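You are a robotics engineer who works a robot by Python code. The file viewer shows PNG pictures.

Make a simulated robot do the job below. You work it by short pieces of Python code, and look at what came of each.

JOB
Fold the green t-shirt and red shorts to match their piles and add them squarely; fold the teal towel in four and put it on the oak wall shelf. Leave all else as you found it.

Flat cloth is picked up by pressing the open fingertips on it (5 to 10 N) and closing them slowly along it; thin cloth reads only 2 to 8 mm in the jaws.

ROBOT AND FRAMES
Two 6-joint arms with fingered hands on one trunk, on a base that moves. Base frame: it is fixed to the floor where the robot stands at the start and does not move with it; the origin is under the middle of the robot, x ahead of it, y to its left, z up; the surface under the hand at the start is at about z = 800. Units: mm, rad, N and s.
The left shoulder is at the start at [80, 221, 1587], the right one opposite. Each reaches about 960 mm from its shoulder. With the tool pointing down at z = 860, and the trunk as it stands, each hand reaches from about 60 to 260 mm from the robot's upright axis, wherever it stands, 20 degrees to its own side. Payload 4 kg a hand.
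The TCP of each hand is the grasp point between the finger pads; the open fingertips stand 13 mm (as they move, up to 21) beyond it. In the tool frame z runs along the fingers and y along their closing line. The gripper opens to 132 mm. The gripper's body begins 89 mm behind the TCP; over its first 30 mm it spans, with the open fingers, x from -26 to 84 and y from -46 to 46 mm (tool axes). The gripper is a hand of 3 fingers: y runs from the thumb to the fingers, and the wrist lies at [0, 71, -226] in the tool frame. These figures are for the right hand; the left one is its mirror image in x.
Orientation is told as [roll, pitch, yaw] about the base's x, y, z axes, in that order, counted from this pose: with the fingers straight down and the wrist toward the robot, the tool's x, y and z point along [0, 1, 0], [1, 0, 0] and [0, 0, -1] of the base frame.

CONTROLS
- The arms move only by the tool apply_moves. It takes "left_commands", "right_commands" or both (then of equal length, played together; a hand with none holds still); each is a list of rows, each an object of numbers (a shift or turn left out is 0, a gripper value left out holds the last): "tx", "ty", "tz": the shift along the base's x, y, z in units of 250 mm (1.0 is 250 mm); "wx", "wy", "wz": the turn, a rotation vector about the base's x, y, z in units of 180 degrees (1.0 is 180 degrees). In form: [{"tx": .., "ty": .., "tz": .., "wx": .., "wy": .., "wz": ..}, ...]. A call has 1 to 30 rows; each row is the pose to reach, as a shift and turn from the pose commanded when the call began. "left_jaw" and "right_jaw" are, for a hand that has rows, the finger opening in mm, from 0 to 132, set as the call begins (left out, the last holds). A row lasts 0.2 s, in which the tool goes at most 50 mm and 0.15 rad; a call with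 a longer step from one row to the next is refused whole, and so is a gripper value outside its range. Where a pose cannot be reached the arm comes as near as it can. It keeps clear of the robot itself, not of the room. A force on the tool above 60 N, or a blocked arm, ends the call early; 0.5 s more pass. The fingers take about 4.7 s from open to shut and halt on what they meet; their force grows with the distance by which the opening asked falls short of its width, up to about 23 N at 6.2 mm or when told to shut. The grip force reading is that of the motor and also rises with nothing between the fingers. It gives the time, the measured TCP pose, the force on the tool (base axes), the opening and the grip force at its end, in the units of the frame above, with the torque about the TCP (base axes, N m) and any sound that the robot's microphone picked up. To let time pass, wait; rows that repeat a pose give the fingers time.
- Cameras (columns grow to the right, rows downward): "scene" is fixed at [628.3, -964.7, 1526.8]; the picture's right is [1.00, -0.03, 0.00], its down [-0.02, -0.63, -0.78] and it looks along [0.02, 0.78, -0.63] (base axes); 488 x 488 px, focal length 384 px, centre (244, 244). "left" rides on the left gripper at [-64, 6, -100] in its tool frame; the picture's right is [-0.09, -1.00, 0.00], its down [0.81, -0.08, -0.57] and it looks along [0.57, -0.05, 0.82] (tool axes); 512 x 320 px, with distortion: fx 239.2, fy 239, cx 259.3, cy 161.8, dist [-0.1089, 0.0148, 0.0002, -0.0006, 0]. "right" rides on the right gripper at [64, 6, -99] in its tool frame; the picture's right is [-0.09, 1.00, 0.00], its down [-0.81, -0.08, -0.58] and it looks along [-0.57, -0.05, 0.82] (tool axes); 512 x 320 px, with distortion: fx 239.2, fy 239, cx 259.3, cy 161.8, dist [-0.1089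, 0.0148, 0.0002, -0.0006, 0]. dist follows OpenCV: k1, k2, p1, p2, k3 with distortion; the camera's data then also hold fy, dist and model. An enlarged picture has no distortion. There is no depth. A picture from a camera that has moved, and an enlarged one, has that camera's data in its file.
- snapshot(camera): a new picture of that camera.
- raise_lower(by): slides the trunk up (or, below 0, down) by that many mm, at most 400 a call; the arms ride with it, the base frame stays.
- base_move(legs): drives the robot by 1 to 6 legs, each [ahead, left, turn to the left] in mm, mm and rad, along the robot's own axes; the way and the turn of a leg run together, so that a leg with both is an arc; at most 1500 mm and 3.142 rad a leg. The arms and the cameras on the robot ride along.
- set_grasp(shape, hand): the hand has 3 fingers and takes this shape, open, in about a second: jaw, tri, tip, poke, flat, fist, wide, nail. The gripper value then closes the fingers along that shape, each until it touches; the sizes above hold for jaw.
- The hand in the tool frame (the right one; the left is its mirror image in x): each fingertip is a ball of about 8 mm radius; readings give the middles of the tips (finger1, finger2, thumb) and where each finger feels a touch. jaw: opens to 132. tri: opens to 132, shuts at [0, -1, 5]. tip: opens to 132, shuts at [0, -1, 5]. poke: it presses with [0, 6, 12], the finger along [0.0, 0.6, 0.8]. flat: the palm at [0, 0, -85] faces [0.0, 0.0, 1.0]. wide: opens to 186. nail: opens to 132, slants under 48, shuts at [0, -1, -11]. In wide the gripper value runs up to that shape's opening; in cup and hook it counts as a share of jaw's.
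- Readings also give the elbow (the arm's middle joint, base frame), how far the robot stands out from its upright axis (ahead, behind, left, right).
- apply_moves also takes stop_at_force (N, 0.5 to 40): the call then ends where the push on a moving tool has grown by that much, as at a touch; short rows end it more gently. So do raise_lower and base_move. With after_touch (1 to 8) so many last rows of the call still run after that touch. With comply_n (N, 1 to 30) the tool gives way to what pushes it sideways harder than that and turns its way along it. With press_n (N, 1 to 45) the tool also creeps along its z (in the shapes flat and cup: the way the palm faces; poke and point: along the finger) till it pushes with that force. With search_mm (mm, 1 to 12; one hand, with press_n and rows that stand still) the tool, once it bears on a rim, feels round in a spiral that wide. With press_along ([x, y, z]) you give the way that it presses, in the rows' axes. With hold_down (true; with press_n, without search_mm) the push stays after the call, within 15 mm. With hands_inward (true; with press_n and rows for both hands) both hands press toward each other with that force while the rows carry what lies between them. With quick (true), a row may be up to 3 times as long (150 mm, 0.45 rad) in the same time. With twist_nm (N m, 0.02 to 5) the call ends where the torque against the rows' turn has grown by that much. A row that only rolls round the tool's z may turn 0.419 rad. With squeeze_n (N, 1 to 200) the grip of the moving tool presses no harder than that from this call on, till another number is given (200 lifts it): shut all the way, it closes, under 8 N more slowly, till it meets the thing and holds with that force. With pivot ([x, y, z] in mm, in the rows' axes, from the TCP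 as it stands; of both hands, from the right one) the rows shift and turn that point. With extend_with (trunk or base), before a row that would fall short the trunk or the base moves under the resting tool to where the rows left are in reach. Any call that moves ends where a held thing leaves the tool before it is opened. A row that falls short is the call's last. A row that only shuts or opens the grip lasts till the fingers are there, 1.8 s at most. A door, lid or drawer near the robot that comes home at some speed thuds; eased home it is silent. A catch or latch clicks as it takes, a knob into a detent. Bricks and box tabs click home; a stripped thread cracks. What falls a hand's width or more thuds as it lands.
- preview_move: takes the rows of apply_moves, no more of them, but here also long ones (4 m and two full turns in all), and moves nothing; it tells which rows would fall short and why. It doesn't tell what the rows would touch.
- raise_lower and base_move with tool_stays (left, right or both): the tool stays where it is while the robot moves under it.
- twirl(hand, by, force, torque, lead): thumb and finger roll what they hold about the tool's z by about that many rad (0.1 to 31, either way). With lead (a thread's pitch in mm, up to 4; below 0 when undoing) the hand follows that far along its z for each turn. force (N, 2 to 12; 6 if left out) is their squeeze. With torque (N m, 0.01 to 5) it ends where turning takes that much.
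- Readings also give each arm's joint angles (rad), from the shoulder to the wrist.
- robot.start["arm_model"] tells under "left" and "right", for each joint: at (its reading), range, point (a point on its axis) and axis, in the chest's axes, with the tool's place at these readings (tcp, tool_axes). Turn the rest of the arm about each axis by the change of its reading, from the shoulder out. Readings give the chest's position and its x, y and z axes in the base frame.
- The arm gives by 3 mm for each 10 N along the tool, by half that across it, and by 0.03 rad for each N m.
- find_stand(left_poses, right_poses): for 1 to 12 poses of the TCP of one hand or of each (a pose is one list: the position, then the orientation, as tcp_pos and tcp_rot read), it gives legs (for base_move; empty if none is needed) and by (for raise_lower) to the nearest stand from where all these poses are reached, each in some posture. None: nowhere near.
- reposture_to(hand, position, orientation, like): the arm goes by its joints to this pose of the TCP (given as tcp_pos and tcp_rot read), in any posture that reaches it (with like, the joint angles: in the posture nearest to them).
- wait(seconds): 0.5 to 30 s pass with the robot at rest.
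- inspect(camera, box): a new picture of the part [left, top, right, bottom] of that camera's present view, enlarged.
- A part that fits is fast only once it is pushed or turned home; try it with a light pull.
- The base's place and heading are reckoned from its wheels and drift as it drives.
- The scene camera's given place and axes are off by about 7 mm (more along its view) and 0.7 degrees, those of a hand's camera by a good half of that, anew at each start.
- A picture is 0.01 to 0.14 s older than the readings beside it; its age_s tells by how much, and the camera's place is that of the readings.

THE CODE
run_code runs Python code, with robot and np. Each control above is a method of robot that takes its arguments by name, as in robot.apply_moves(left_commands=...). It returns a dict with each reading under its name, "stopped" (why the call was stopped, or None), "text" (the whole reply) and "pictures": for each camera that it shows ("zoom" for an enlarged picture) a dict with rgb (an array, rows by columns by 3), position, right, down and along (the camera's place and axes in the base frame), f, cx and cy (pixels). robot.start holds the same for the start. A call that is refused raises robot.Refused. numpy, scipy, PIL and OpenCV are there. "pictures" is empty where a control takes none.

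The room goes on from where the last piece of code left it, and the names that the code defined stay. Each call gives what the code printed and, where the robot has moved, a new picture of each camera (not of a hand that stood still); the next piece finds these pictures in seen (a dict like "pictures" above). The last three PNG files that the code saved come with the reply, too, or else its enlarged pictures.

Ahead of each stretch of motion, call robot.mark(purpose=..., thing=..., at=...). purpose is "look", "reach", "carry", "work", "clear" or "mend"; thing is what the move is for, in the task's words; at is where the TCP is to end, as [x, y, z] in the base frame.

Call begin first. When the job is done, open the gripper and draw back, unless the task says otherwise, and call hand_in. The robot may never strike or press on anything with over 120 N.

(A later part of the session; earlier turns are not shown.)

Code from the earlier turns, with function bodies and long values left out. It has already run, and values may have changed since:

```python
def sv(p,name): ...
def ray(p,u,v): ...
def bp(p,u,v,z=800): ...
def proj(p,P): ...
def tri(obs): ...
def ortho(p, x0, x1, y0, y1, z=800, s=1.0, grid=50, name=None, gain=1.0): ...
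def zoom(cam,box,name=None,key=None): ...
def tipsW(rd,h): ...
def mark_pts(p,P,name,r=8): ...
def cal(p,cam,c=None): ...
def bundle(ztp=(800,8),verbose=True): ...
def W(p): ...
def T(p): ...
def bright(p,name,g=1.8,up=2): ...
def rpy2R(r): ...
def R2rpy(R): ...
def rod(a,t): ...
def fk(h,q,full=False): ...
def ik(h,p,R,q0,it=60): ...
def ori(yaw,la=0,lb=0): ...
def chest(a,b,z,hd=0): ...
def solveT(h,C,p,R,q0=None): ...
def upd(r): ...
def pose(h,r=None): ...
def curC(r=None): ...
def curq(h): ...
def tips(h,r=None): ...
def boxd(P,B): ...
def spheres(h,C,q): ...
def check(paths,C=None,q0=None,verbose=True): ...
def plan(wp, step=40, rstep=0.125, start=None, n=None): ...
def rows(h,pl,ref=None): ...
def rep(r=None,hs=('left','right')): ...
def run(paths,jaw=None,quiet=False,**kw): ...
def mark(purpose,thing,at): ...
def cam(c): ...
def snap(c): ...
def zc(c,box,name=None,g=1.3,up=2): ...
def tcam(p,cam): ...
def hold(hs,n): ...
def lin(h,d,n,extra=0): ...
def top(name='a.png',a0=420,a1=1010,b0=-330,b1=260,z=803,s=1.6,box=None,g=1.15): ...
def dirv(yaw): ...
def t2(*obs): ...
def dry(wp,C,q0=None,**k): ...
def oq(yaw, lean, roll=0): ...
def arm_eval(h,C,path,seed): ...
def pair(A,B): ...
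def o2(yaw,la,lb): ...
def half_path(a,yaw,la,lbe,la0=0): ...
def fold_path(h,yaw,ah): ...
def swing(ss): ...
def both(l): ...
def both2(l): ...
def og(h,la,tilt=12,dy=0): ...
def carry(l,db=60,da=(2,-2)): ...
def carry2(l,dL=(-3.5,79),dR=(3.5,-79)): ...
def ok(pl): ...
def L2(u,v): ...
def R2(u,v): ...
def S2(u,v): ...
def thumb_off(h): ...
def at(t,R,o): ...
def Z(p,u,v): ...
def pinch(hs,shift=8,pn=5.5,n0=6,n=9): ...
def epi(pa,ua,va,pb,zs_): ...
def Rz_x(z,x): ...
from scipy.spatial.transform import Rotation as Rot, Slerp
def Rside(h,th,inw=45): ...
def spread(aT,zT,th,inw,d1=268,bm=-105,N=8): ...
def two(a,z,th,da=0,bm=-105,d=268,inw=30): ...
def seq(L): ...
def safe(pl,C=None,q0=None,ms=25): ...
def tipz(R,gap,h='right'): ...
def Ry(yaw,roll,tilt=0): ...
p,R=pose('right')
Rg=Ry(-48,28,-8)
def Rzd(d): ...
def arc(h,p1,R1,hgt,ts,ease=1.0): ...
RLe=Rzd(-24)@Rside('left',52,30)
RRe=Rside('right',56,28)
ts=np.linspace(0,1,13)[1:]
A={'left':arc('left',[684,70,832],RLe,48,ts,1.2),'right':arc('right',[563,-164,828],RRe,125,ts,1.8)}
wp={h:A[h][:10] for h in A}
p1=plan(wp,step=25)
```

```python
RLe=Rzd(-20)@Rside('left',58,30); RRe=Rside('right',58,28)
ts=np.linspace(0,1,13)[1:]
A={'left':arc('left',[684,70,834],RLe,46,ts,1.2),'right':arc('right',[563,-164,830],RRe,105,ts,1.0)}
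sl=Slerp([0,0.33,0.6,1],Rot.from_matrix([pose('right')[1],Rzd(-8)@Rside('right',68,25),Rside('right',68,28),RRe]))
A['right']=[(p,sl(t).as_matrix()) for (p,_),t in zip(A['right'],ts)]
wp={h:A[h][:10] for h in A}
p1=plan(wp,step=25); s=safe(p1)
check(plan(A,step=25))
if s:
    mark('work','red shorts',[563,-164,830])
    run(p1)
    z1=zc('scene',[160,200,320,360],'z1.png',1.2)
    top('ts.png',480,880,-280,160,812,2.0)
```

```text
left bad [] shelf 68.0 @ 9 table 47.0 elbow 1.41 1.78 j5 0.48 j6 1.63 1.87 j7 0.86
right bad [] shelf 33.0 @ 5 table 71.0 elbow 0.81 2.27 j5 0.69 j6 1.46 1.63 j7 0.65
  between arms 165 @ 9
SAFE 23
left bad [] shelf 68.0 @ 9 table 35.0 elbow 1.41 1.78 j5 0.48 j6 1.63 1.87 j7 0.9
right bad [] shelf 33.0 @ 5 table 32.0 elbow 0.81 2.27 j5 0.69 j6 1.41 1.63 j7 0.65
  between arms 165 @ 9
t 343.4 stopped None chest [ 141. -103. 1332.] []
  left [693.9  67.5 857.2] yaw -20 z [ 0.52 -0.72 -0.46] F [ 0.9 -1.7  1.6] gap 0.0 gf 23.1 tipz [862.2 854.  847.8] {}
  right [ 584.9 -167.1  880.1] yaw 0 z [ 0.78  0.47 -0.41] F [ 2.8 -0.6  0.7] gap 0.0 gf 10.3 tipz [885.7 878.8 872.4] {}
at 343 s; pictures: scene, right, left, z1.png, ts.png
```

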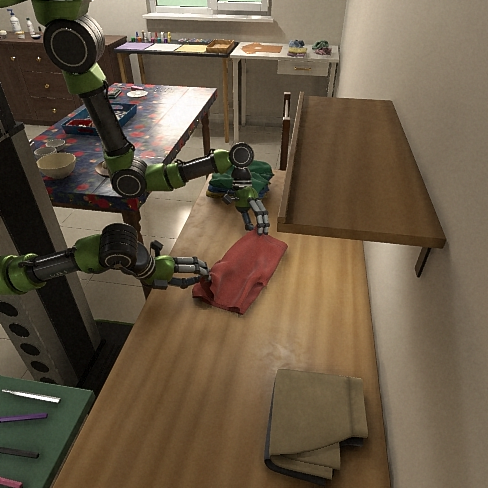

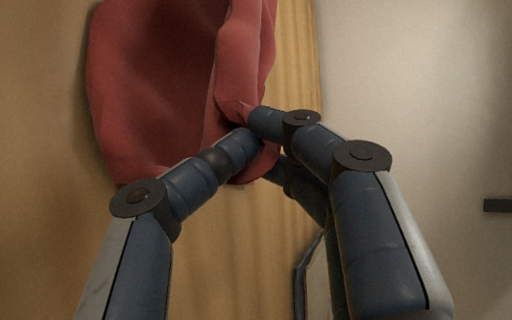

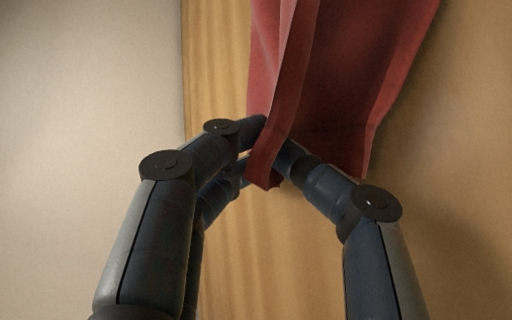

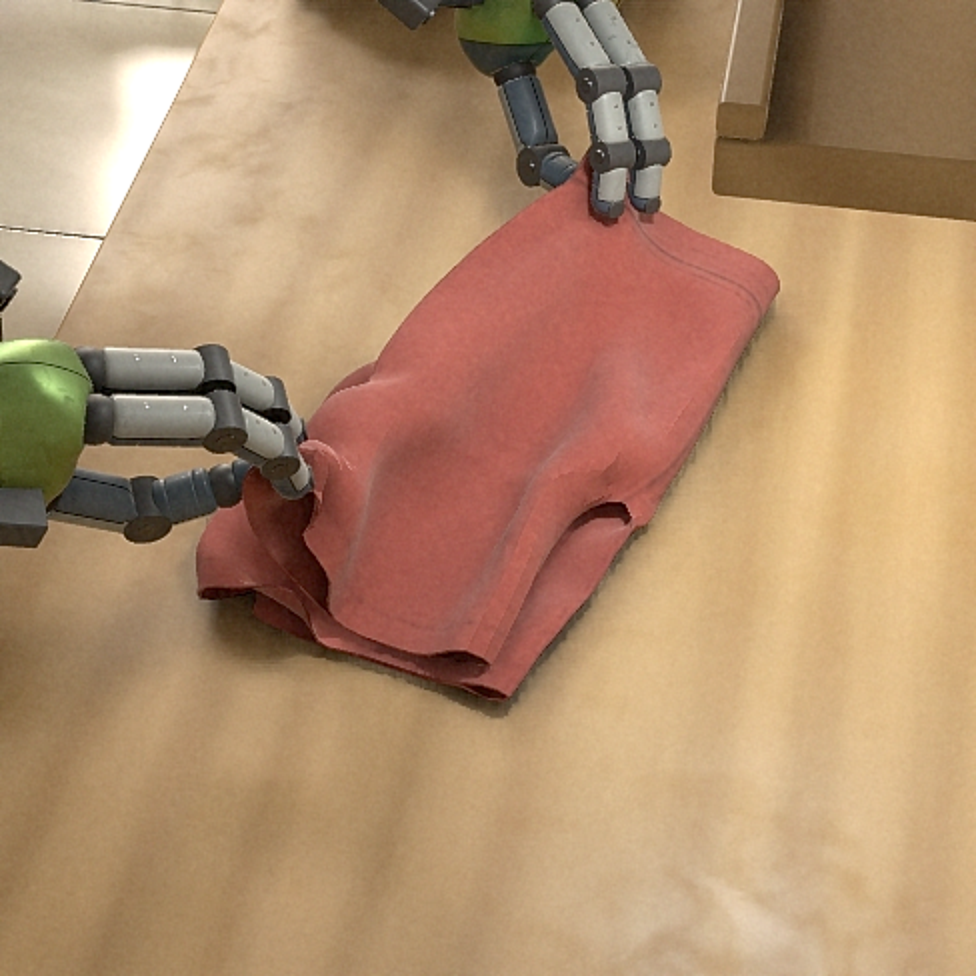

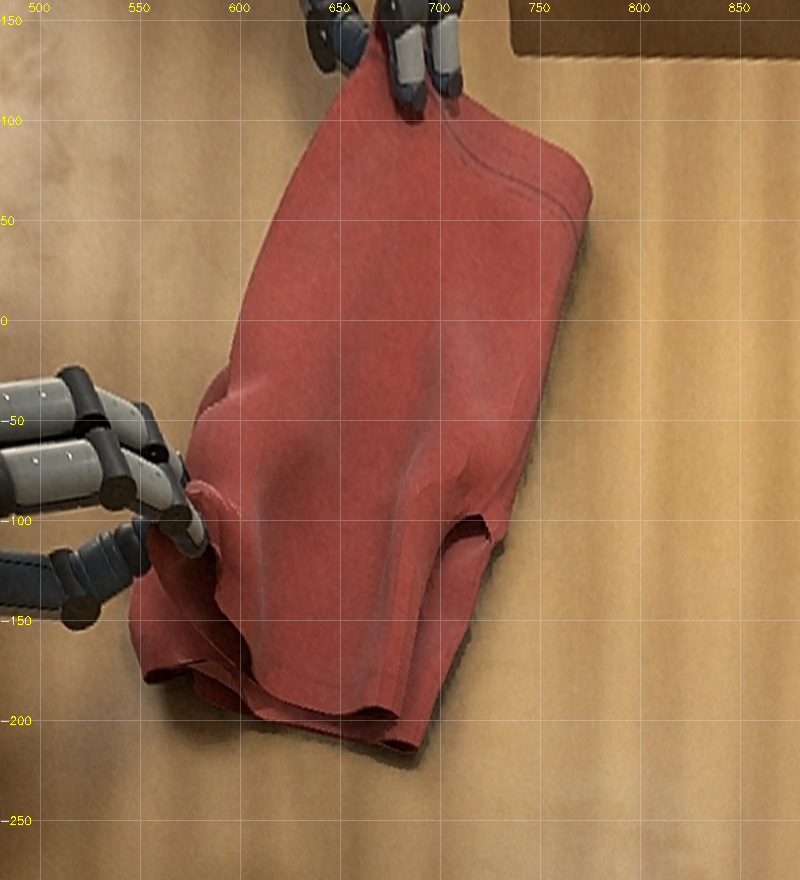

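```python
wp={'left':[(np.array([688,69,843.]),RLe),(np.array([684,70,833.]),RLe)],'right':[(np.array([568,-168,853.]),RRe),(np.array([558,-169,829.]),Rside('right',55,28))]}
p1=plan(wp,step=12)
if safe(p1):
    run(p1)
    z1=zc('scene',[170,210,310,350],'z1.png',1.2)
    top('ts.png',480,880,-280,160,812,2.0)
```

```text
left bad [] shelf 141.0 @ 0 table 34.0 elbow 1.74 1.77 j5 0.48 j6 1.8 1.85 j7 0.9
right bad [] shelf 276.0 @ 0 table 36.0 elbow 2.19 2.26 j5 0.32 j6 1.48 1.49 j7 0.14
  between arms 228 @ 0
SAFE 7
t 345.4 stopped None chest [ 141. -103. 1332.] []
  left [683.8  69.8 832.8] yaw -20 z [ 0.52 -0.72 -0.46] F [ 0.5 -2.2  1.8] gap 0.0 gf 23.2 tipz [837.8 829.6 823.4] {}
  right [ 557.9 -168.9  829.4] yaw 0 z [ 0.72  0.47 -0.51] F [2.8 0.3 0.4] gap 0.0 gf 9.8 tipz [834.1 826.8 823.1] {}
at 345 s; pictures: scene, right, left, z1.png, ts.png
```

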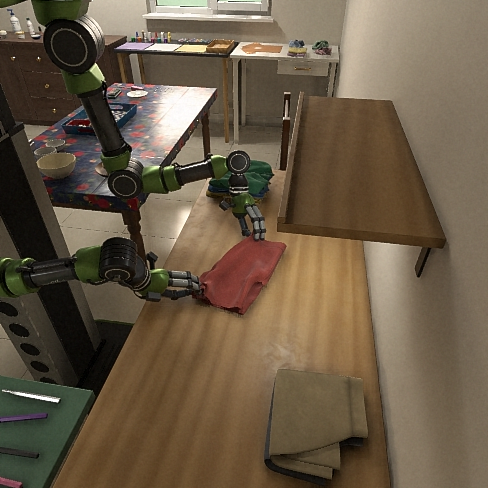

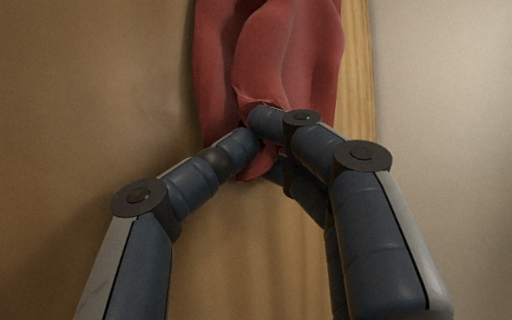

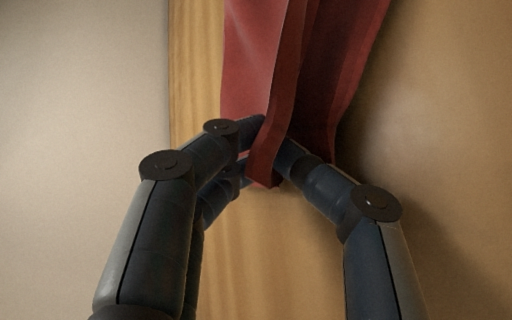

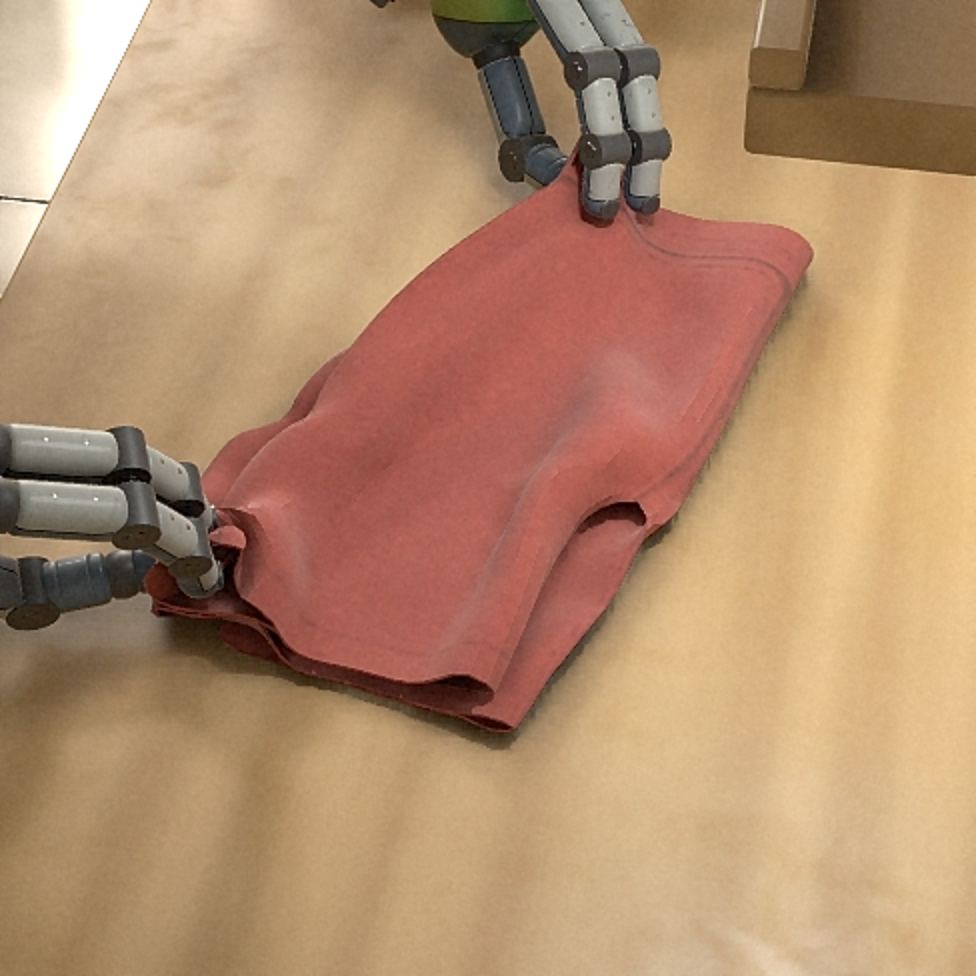

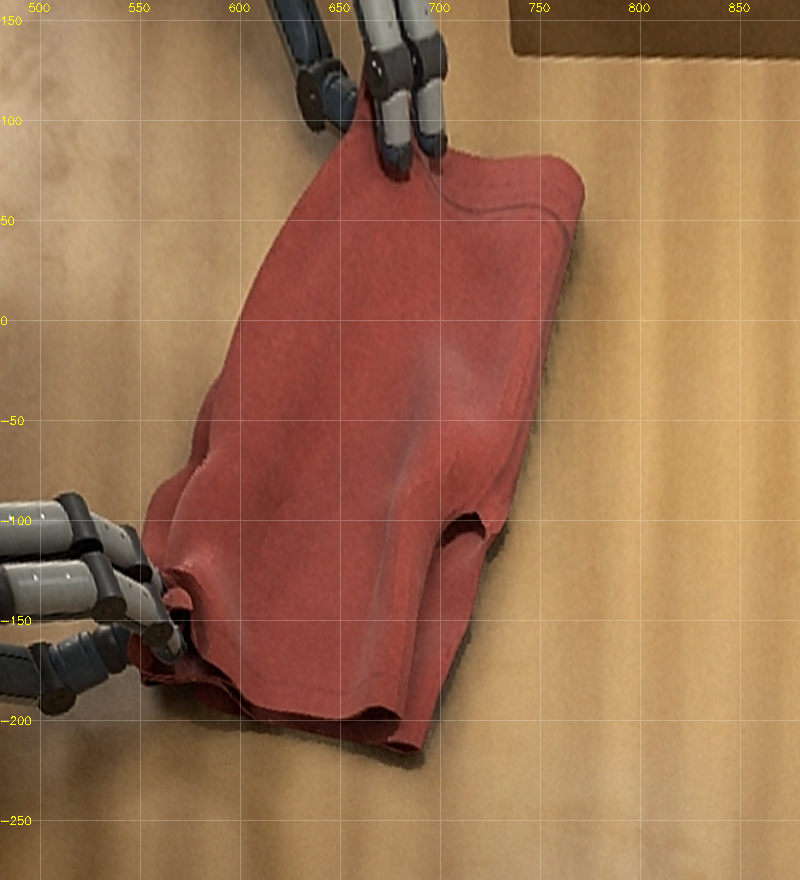

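```python
mark('clear','red shorts',[505,-205,880])
pl={}
for h in ('left','right'):
    p,R=pose(h); pl[h]=[(p+np.array([0,0,1.4])*min(i+1,5),R) for i in range(6)]
run(pl,jaw={'left':20,'right':24},quiet=True)
wp={}
for h in ('left','right'):
    p,R=pose(h); d=-R[:,2].copy(); d[2]=0; d/=np.linalg.norm(d)
    wp[h]=[(p+d*35+[0,0,4],R),(p+d*50+[0,0,30],R)]
p1=plan(wp,step=12)
if safe(p1):
    run(p1)
    z1=zc('scene',[170,210,310,350],'z1.png',1.2)
    top('ts.png',480,880,-280,160,812,2.0)
```

```text
left bad [] shelf 161.0 @ 6 table 41.0 elbow 1.77 1.88 j5 0.48 j6 1.83 1.95 j7 0.96
right bad [] shelf 298.0 @ 0 table 43.0 elbow 2.22 2.37 j5 0.34 j6 1.5 1.57 j7 0.21
  between arms 244 @ 0
SAFE 7
t 348.8 stopped None chest [ 140. -103. 1332.] []
  left [654.1 110.3 870.1] yaw -20 z [ 0.52 -0.72 -0.46] F [ 0.9 -1.   1.2] gap 22.0 gf 0.0 tipz [886.8 880.5 852.6] {}
  right [ 515.4 -196.8  865.8] yaw 0 z [ 0.72  0.47 -0.51] F [ 2.2 -0.8 -0.2] gap 24.8 gf 0.1 tipz [883.4 876.5 845.8] {}
at 349 s; pictures: scene, right, left, z1.png, ts.png
```

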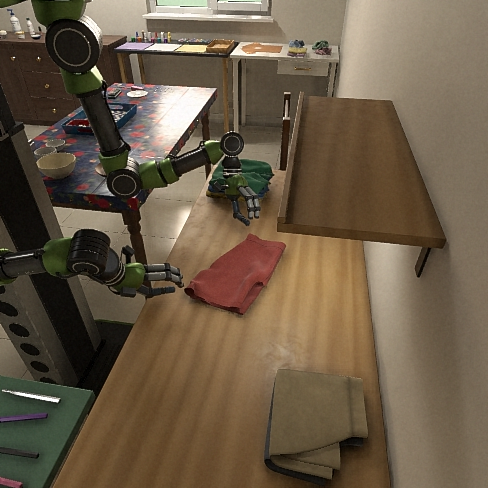

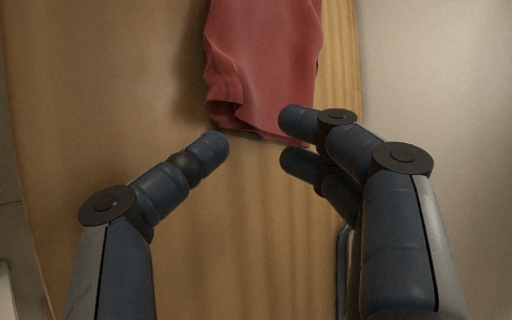

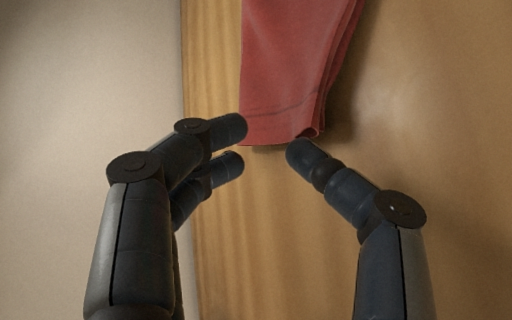

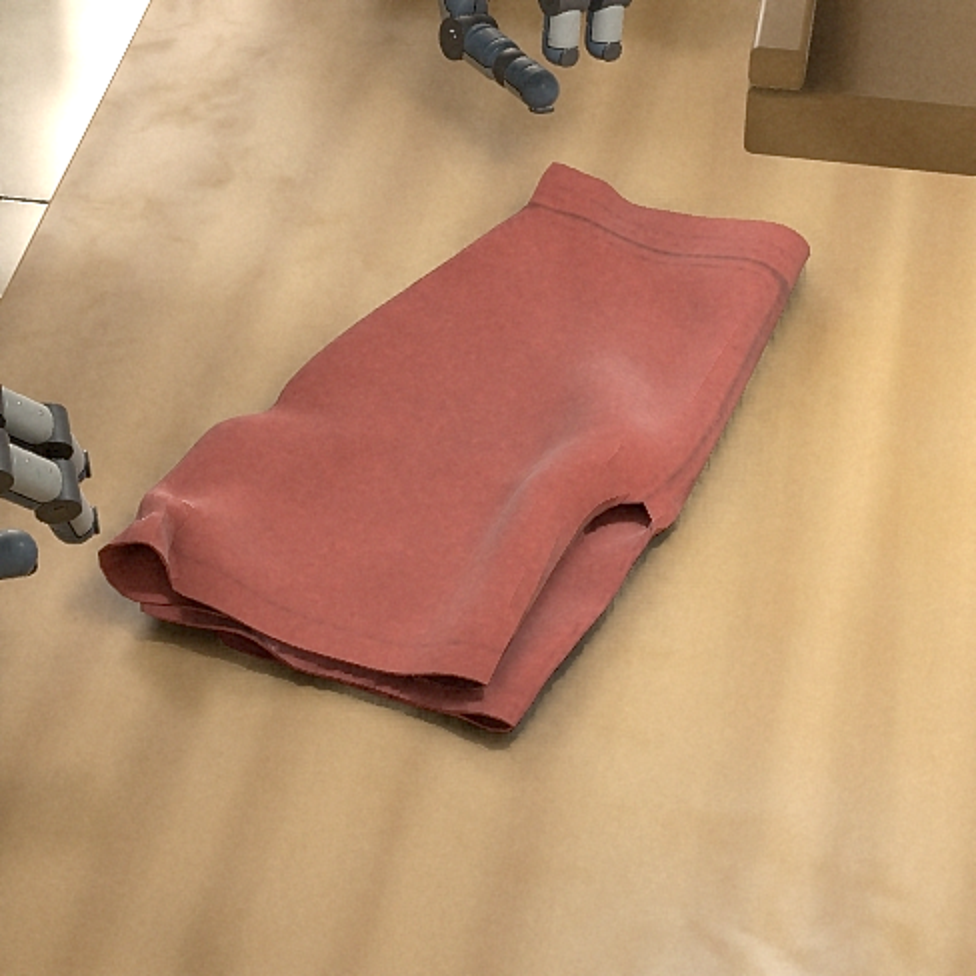

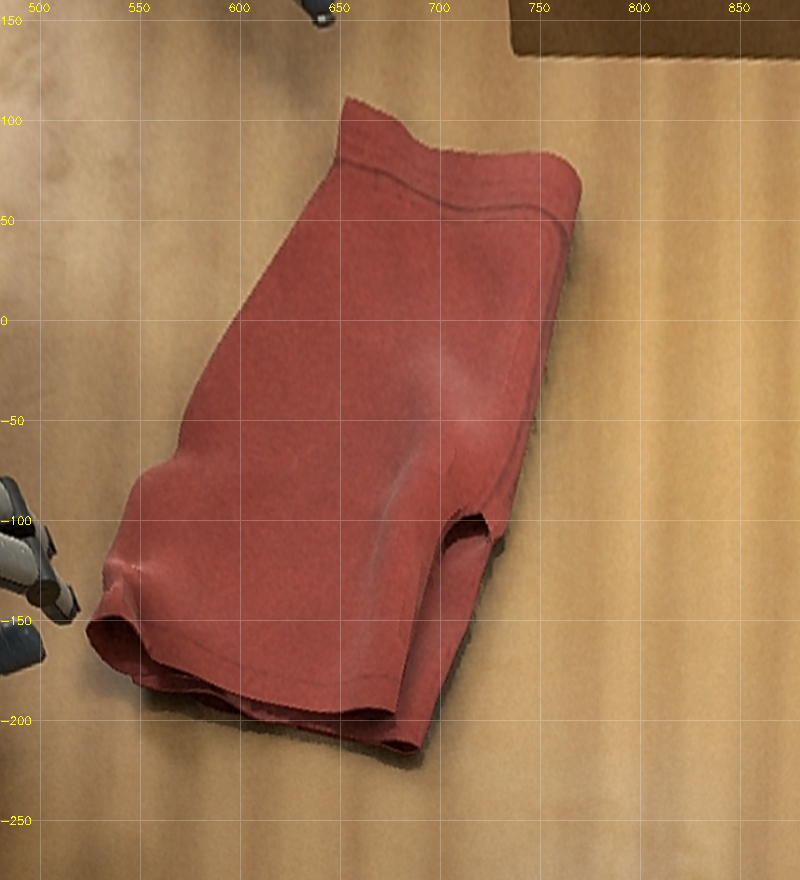

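```python
mark('reach','red shorts waistband',[712,72,860])
r=robot.raise_lower(by=80); upd(r)
Rg=Ry(77,-8,0); print(tipz(Rg,30),np.round(Rg[:,2],2))
Rg=Ry(77,-8,-1)
wp={'left':[(np.array([690,105,925.]),ori(30,32,-22)),(np.array([708,76,868.]),Rg)],'right':[(np.array([530,-320,945.]),ori(-30,45,15)),(np.array([560,-470,945.]),ori(-70,28,10))]}
p1=plan(wp,step=30)
if safe(p1):
    run(p1,jaw={'left':32,'right':40})
    zl=zc('left',[130,20,420,280],'zl.png',1.5)
    ortho(snap('left'),620,800,-20,140,812,5,20,'ol.png',1.5)
```

```text
[-6.6 -3.3 -4. ] [ 0.14 -0.03 -0.99]
left bad [(0, np.float64(0.01)), (1, np.float64(0.05)), (2, np.float64(0.09)), (3, np.float64(0.12)), (4, np.float64(0.15)), (5, np.float64(0.17)), (6, np.float64(0.19)), (7, np.float64(0.19)), (8, np.float64(0.19)), (9, np.float64(0.18)), (10, np.float64(0.15)), (11, np.float64(0.11)), (12, np.float64(0.07)), (13, np.float64(0.02))] shelf 31.0 @ 18 table 129.0 elbow 1.51 1.87 j5 0.74 j6 1.8 1.96 j7 1.4
right bad [(9, np.float64(0.01)), (10, np.float64(0.08)), (11, np.float64(0.16)), (12, np.float64(0.23)), (13, np.float64(0.29)), (14, np.float64(0.35)), (15, np.float64(0.4)), (16, np.float64(0.43)), (17, np.float64(0.46)), (18, np.float64(0.46))] shelf 193.0 @ 16 table 153.0 elbow 2.01 2.37 j5 0.97 j6 1.59 1.96 j7 0.8
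  between arms 263 @ 0
['left hand would fall short: row 3, 4, 5, 6, 7, 8, 9, 10, 11, 12, 13 (row 3: joint 5 at its end (1 is at the shoulder); short by 2.0 mm and 0.052 rad; another posture of the arm reaches the last pose; with extend_with the robot looks for a place from which the rows are in reach)', "right hand would fall short: row 8, 9, 10, 11, 12, 13, 14, 15, 16, 17, 18, 19 (row 8: the arm would meet the robot's body; short by 17.0 mm and 0.087 rad; the last pose is in reach with the trunk moved by 150.0 mm; with extend_with the robot looks for a place from which the rows are in reach)"]
NOT SAFE 19
at 350 s; pictures: scene, right, left
```

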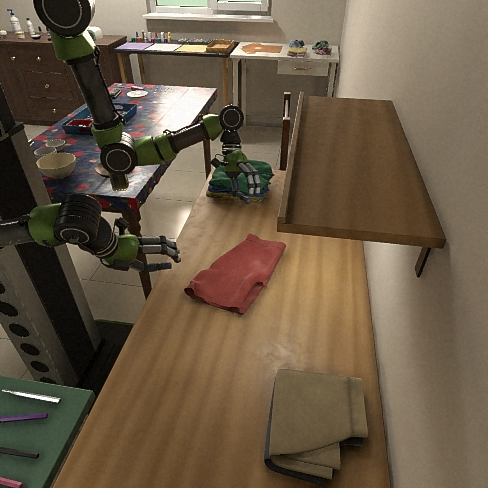

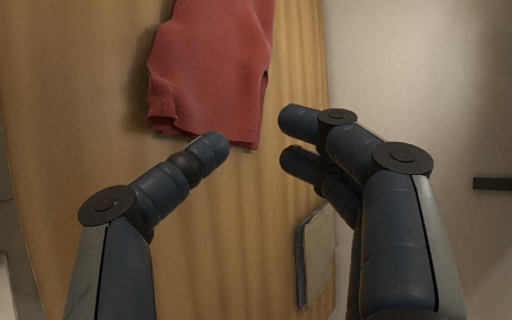

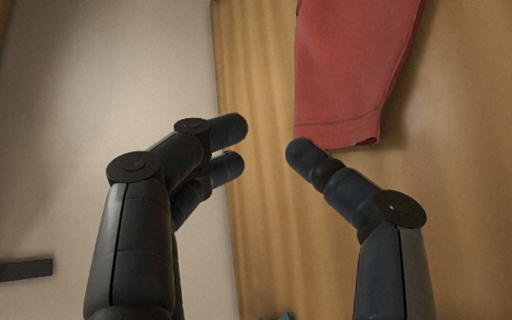

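```python
Rg=Ry(77,-12,-2); print(tipz(Rg,30),np.round(Rg[:,2],2))
wp={'left':[(np.array([690,105,905.]),ori(35,45,-15)),(np.array([702,84,880.]),ori(65,28,-6)),(np.array([708,76,862.]),Rg)],'right':[(np.array([560,-290,925.]),ori(-10,55,20)),(np.array([595,-380,905.]),ori(-35,52,12)),(np.array([620,-450,890.]),ori(-60,45,5))]}
p1=plan(wp,step=30)
if safe(p1):
    run(p1,jaw={'left':32,'right':40})
    zl=zc('left',[130,20,420,280],'zl.png',1.5)
    ortho(snap('left'),620,800,-20,140,812,5,20,'ol.png',1.5)
```

```text
[-6.6 -1.6 -4.7] [ 0.21 -0.01 -0.98]
left bad [] shelf 48.0 @ 19 table 121.0 elbow 1.55 1.87 j5 0.74 j6 1.73 1.95 j7 1.35
right bad [] shelf 217.0 @ 19 table 119.0 elbow 1.88 2.36 j5 0.79 j6 1.57 1.87 j7 0.34
  between arms 261 @ 0
["right hand would fall short: row 11, 12, 13, 14, 15, 16, 17, 18, 19, 20 (row 11: the arm would meet the robot's body; short by 15.0 mm and 0.07 rad; another posture of the arm reaches the last pose; with extend_with the robot looks for a place from which the rows are in reach)"]
NOT SAFE 20
at 350 s; pictures: scene
```

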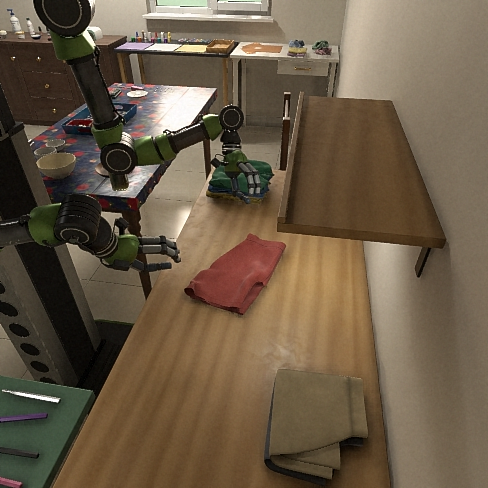

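```python
wp['right']=[(np.array([620,-290,930.]),ori(-10,55,20)),(np.array([690,-400,915.]),ori(-35,48,14)),(np.array([705,-510,900.]),ori(-60,40,10))]
p1=plan(wp,step=32)
if safe(p1):
    run(p1,jaw={'left':32,'right':40})
    zl=zc('left',[130,20,420,280],'zl.png',1.5)
    ortho(snap('left'),620,800,-20,140,812,5,20,'ol.png',1.5)
```

```text
left bad [] shelf 48.0 @ 19 table 121.0 elbow 1.55 1.87 j5 0.74 j6 1.73 1.95 j7 1.35
right bad [] shelf 156.0 @ 16 table 134.0 elbow 1.51 2.36 j5 0.82 j6 1.57 1.96 j7 0.38
  between arms 262 @ 0
SAFE 20
t 355.6 stopped None chest [ 142. -104. 1411.] []
  left [709.   76.2 863.2] yaw 78 z [ 0.21 -0.01 -0.98] F [-0.4  1.1  0.5] gap 33.0 gf 0.1 tipz [861.6 856.4 858.3] {}
  right [ 704.7 -509.6  900. ] yaw -63 z [ 0.64  0.16 -0.75] F [ 1.  -0.2 -0.3] gap 40.0 gf 0.0 tipz [909.5 893.2 891.2] {}
at 356 s; pictures: scene, right, left, zl.png, ol.png
```

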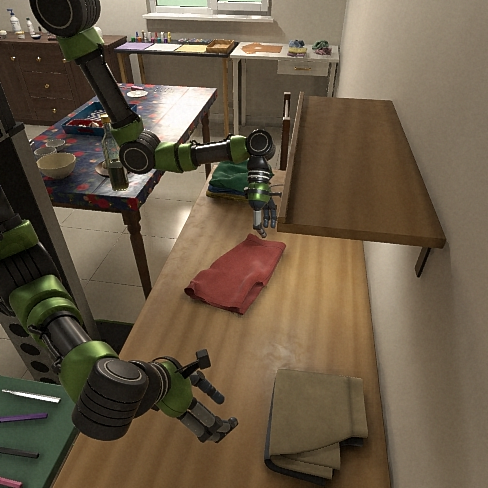

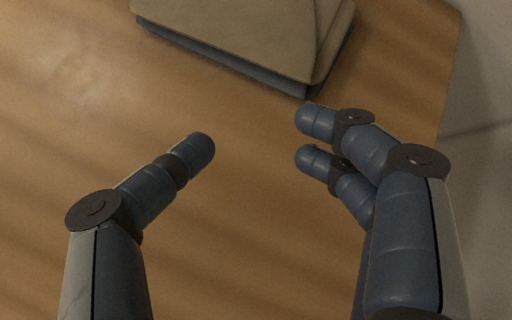

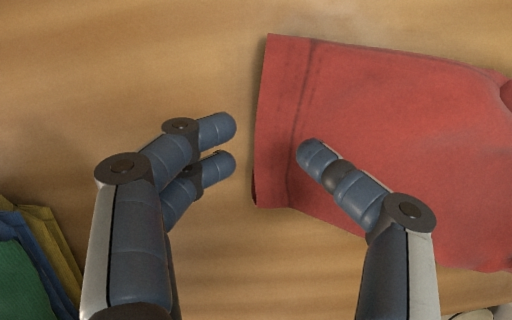

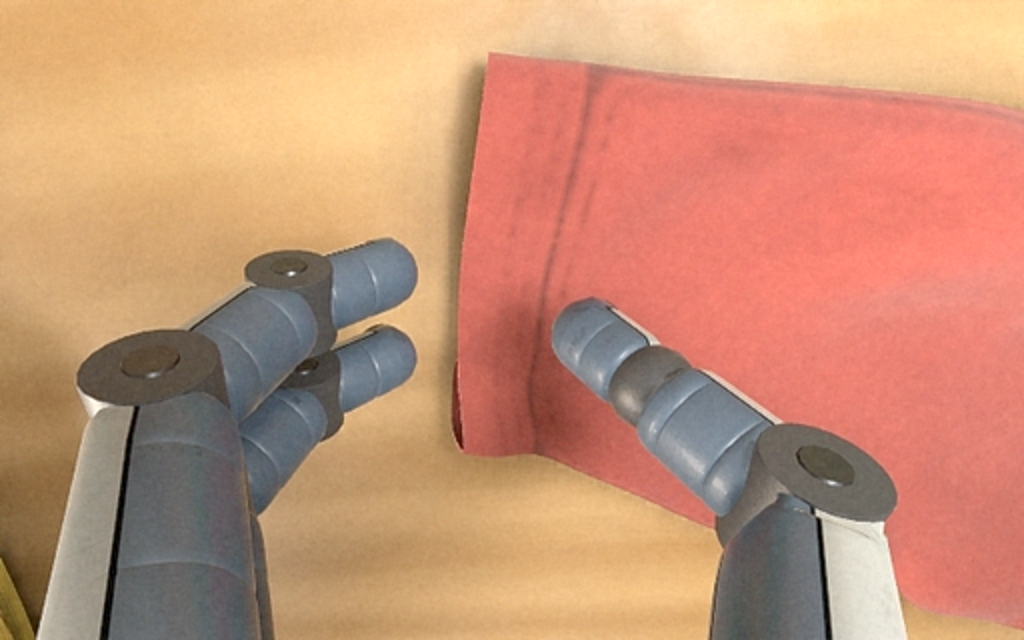

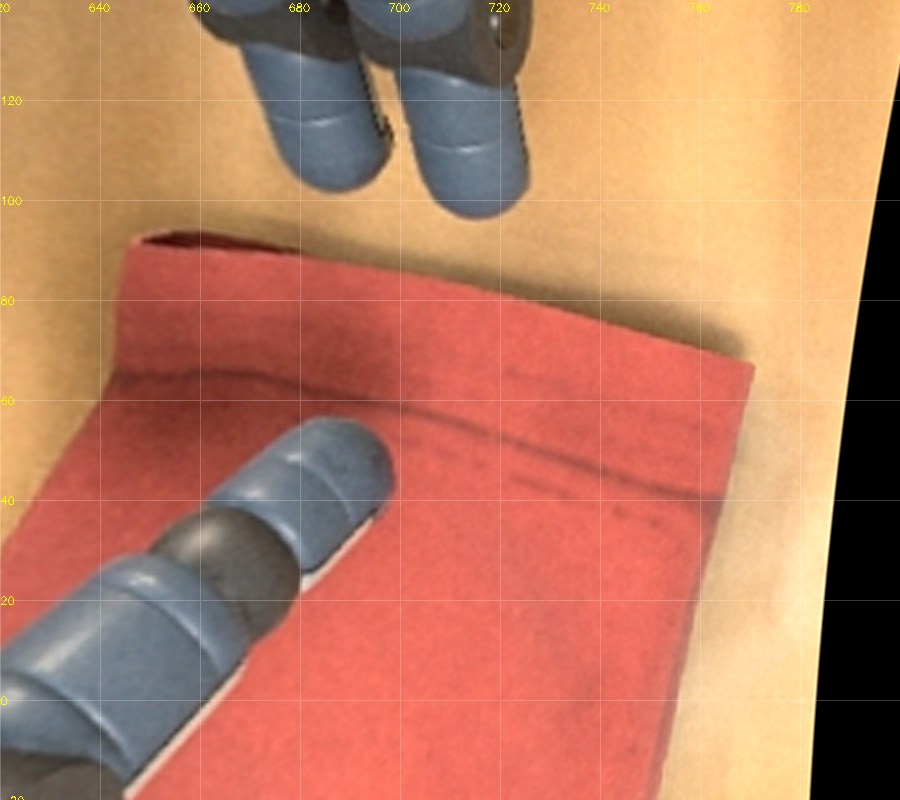

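```python
Rg=Ry(77,-10,0); print(tipz(Rg,35))
wp={'left':[(np.array([710,69,840.]),Rg),(np.array([710,68,824.]),Rg)]}
p1=plan(wp,step=12)
if safe(p1):
    mark('reach','red shorts waistband',[710,68,818])
    run(p1,jaw={'left':36},quiet=True)
    pinch(['left'],shift=11,n=10)
    zl=zc('left',[130,20,420,280],'zl.png',1.5)
    z1=zc('scene',[215,195,305,285],'z1.png',1.2)
```

```text
[-7.  -2.8 -3.9]
left bad [] shelf 48.0 @ 0 table 84.0 elbow 1.41 1.53 j5 0.72 j6 1.68 1.74 j7 1.35
  between arms 346 @ 1
SAFE 5
t 361.4 stopped None chest [ 142. -104. 1411.] []
  left [707.9  56.7 818.6] yaw 77 z [ 0.17 -0.03 -0.99] F [0.6 1.8 5.1] gap 1.6 gf 22.9 tipz [815.9 811.4 815. ] {}
left tips tool [[-11.9, 5.4, 4.8], [11.9, 7.1, 5.3], [0.5, -8.8, 3.5]]
at 361 s; pictures: scene, left, zl.png, z1.png
```

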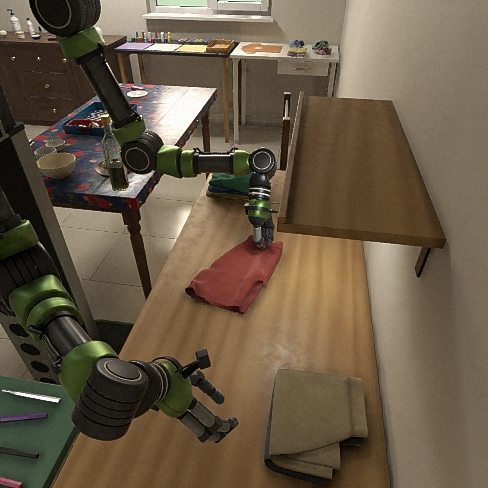

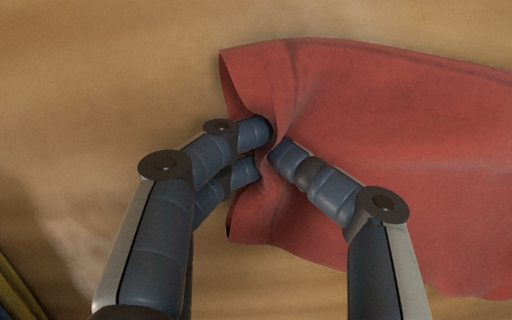

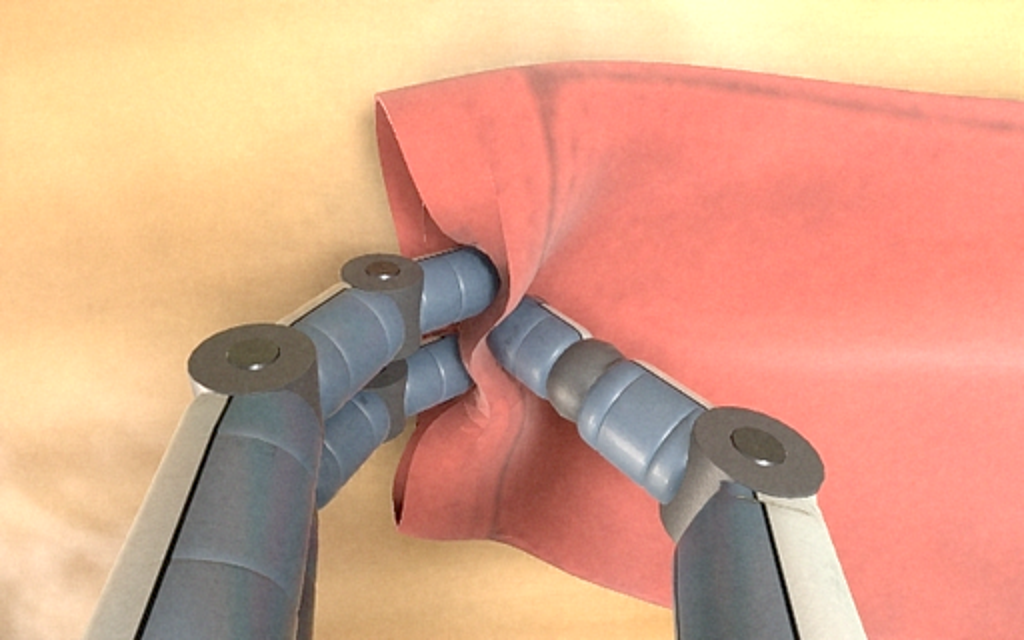

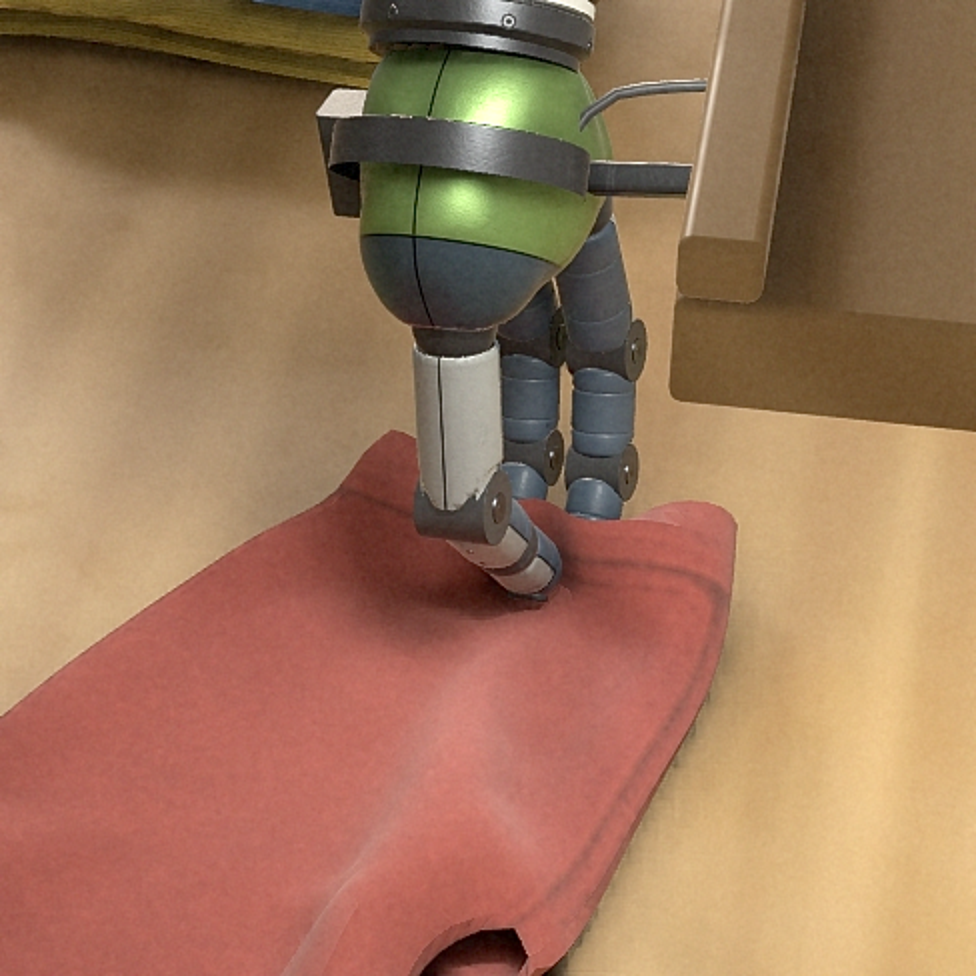

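```python
p,R=pose('left')
U=np.array([-0.235,-0.972,0])
wp={'left':[(p+U*4+[0,0,22],R),(p+U*16+[0,0,55],ori(77,18,2))]}
p1=plan(wp,step=12)
if safe(p1):
    mark('work','red shorts',[633,-255,835])
    run(p1)
    zl=zc('left',[130,20,420,280],'zl.png',1.5)
    z1=zc('scene',[205,185,315,295],'z1.png',1.2)
```

```text
left bad [] shelf 57.0 @ 3 table 85.0 elbow 1.42 1.68 j5 0.72 j6 1.65 1.7 j7 1.39
  between arms 343 @ 6
SAFE 7
t 363.2 stopped None chest [ 142. -104. 1411.] []
  left [703.8  41.2 872. ] yaw 78 z [ 0.31  0.03 -0.95] F [-1.3  1.3  0. ] gap 1.6 gf 22.9 tipz [871.5 866.  867.6] {}
at 363 s; pictures: scene, left, zl.png, z1.png
```

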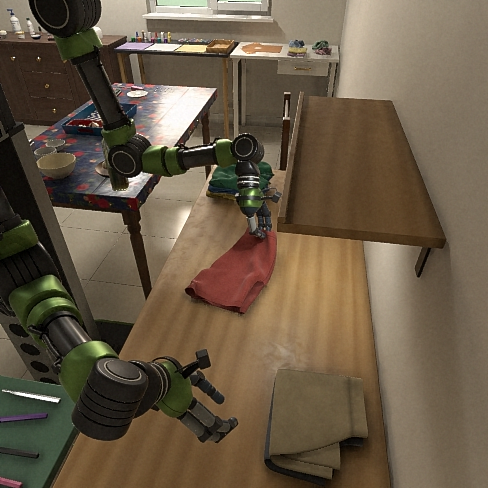

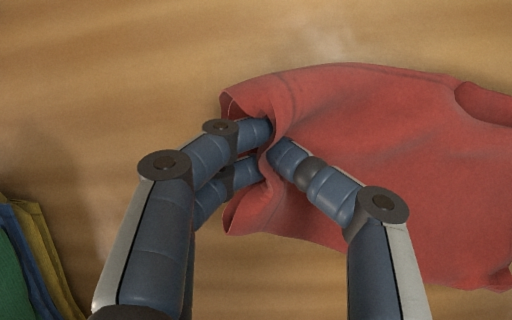

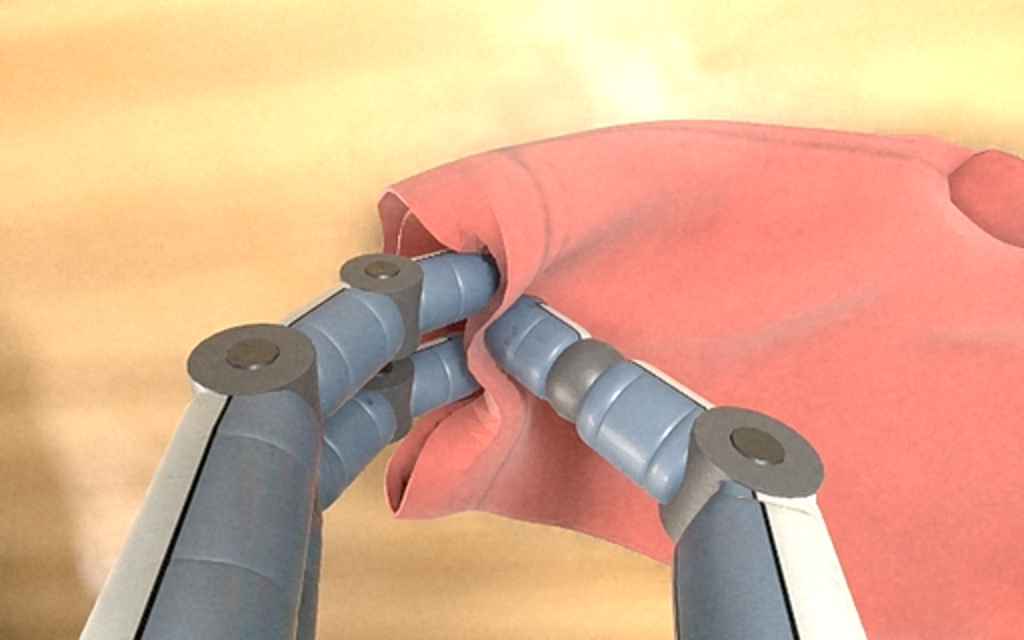

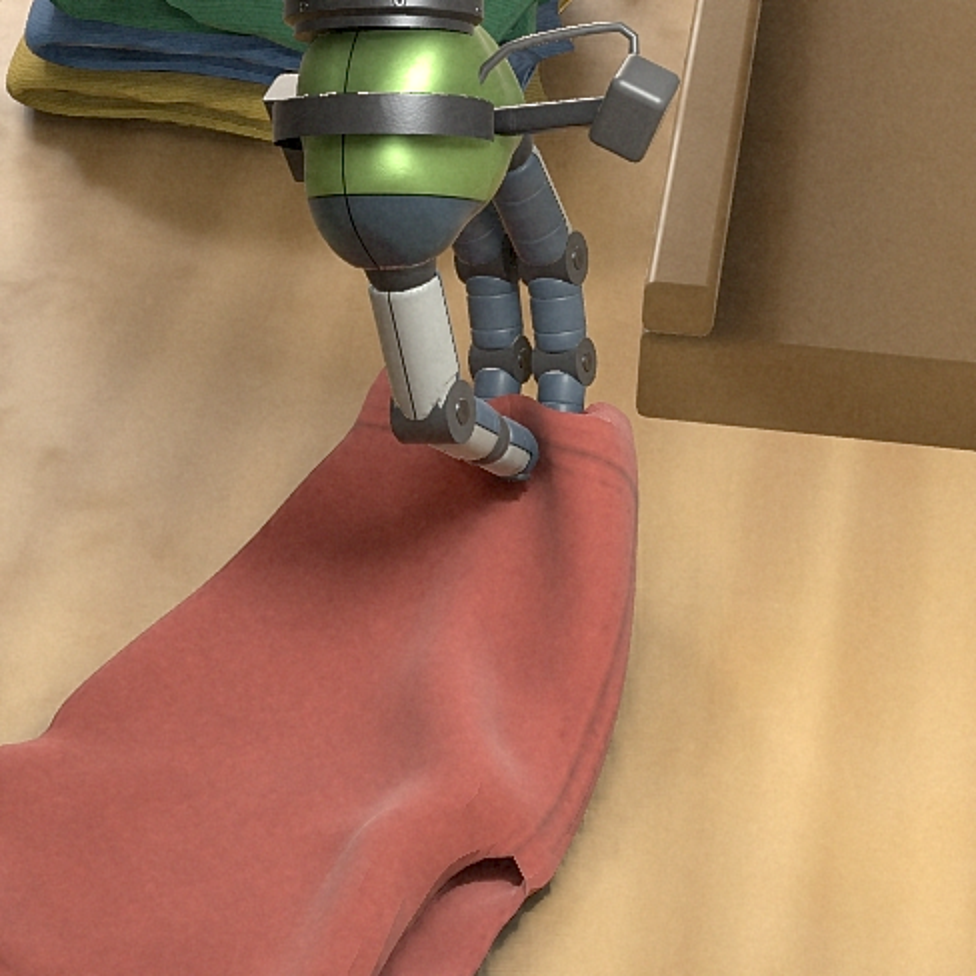

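```python
for q in ([669,90,804],[715,62,804],[640,30,804],[669,80,830],[669,75,850],[600,-20,804]):
    print(q,np.round(2*proj(zl,np.array(q,float))),np.round(2*proj(z1,np.array(q,float))))
zl2=zc('left',[205,80,305,250],'zl.png',1.7)
```

```text
[669, 90, 804] [375. 391.] [428. 487.]
[715, 62, 804] [430. 260.] [551. 550.]
[640, 30, 804] [542. 448.] [315. 588.]
[669, 80, 830] [385. 418.] [424. 444.]
[669, 75, 850] [386. 445.] [423. 405.]
[600, -20, 804] [680. 530.] [167. 673.]
at 363 s; pictures: zl.png
```

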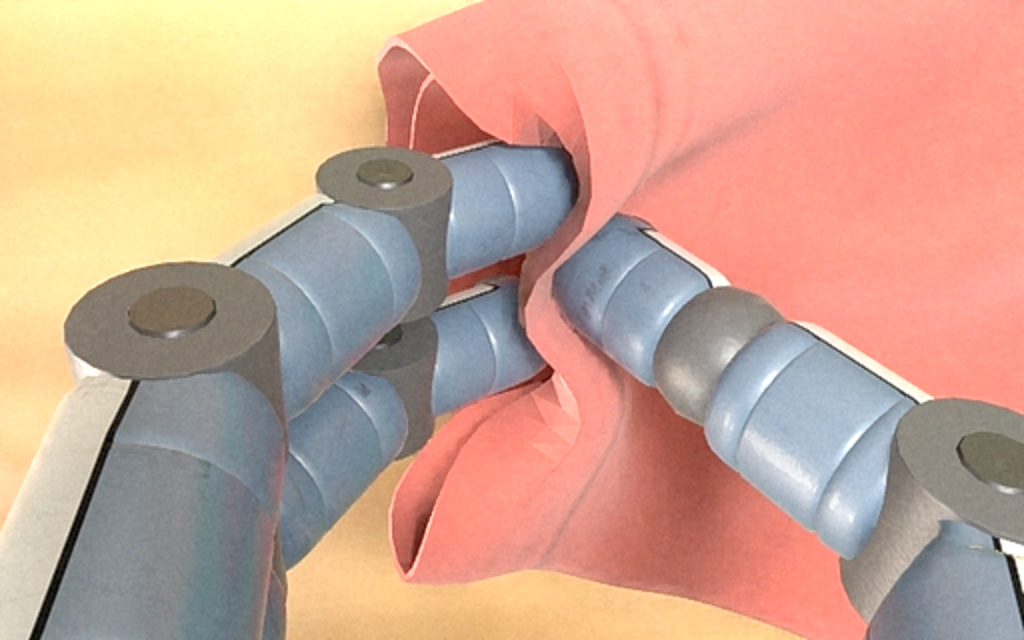

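```python
Rg=Ry(77,-3,9); print(tipz(Rg,35),np.round(Rg[:,2],2))
mark('mend','red shorts waistband',[711,57,818])
wp={'left':[(np.array([708,54,850.]),Ry(77,-8,3)),(np.array([709,58,832.]),Rg)]}
p1=plan(wp,step=12)
if safe(p1):
    run(p1,quiet=True)
    run(hold(['left'],6),jaw={'left':36})
    zl=zc('left',[150,40,370,260],'zl.png',1.6)
    ortho(snap('left'),620,800,-20,140,806,5,20,'ol.png',1.5)
    print(np.round(tips('left'),1))
```

```text
[-9.5 -8.3  0.2] [ 0.02 -0.16 -0.99]
left bad [] shelf 47.0 @ 2 table 92.0 elbow 1.25 1.62 j5 0.84 j6 1.68 1.79 j7 1.38
  between arms 344 @ 0
SAFE 5
t 366.7 stopped None chest [ 142. -104. 1411.] []
  left [708.3  58.  832.2] yaw 76 z [ 0.02 -0.16 -0.99] F [ 0.7 -0.5  1.5] gap 37.2 gf 0.1 tipz [824.  822.6 833. ] {}
[[726.3  78.9 824. ]
 [703.3  85.5 822.6]
 [701.7  31.2 833. ]]
at 367 s; pictures: scene, left, zl.png, ol.png
```

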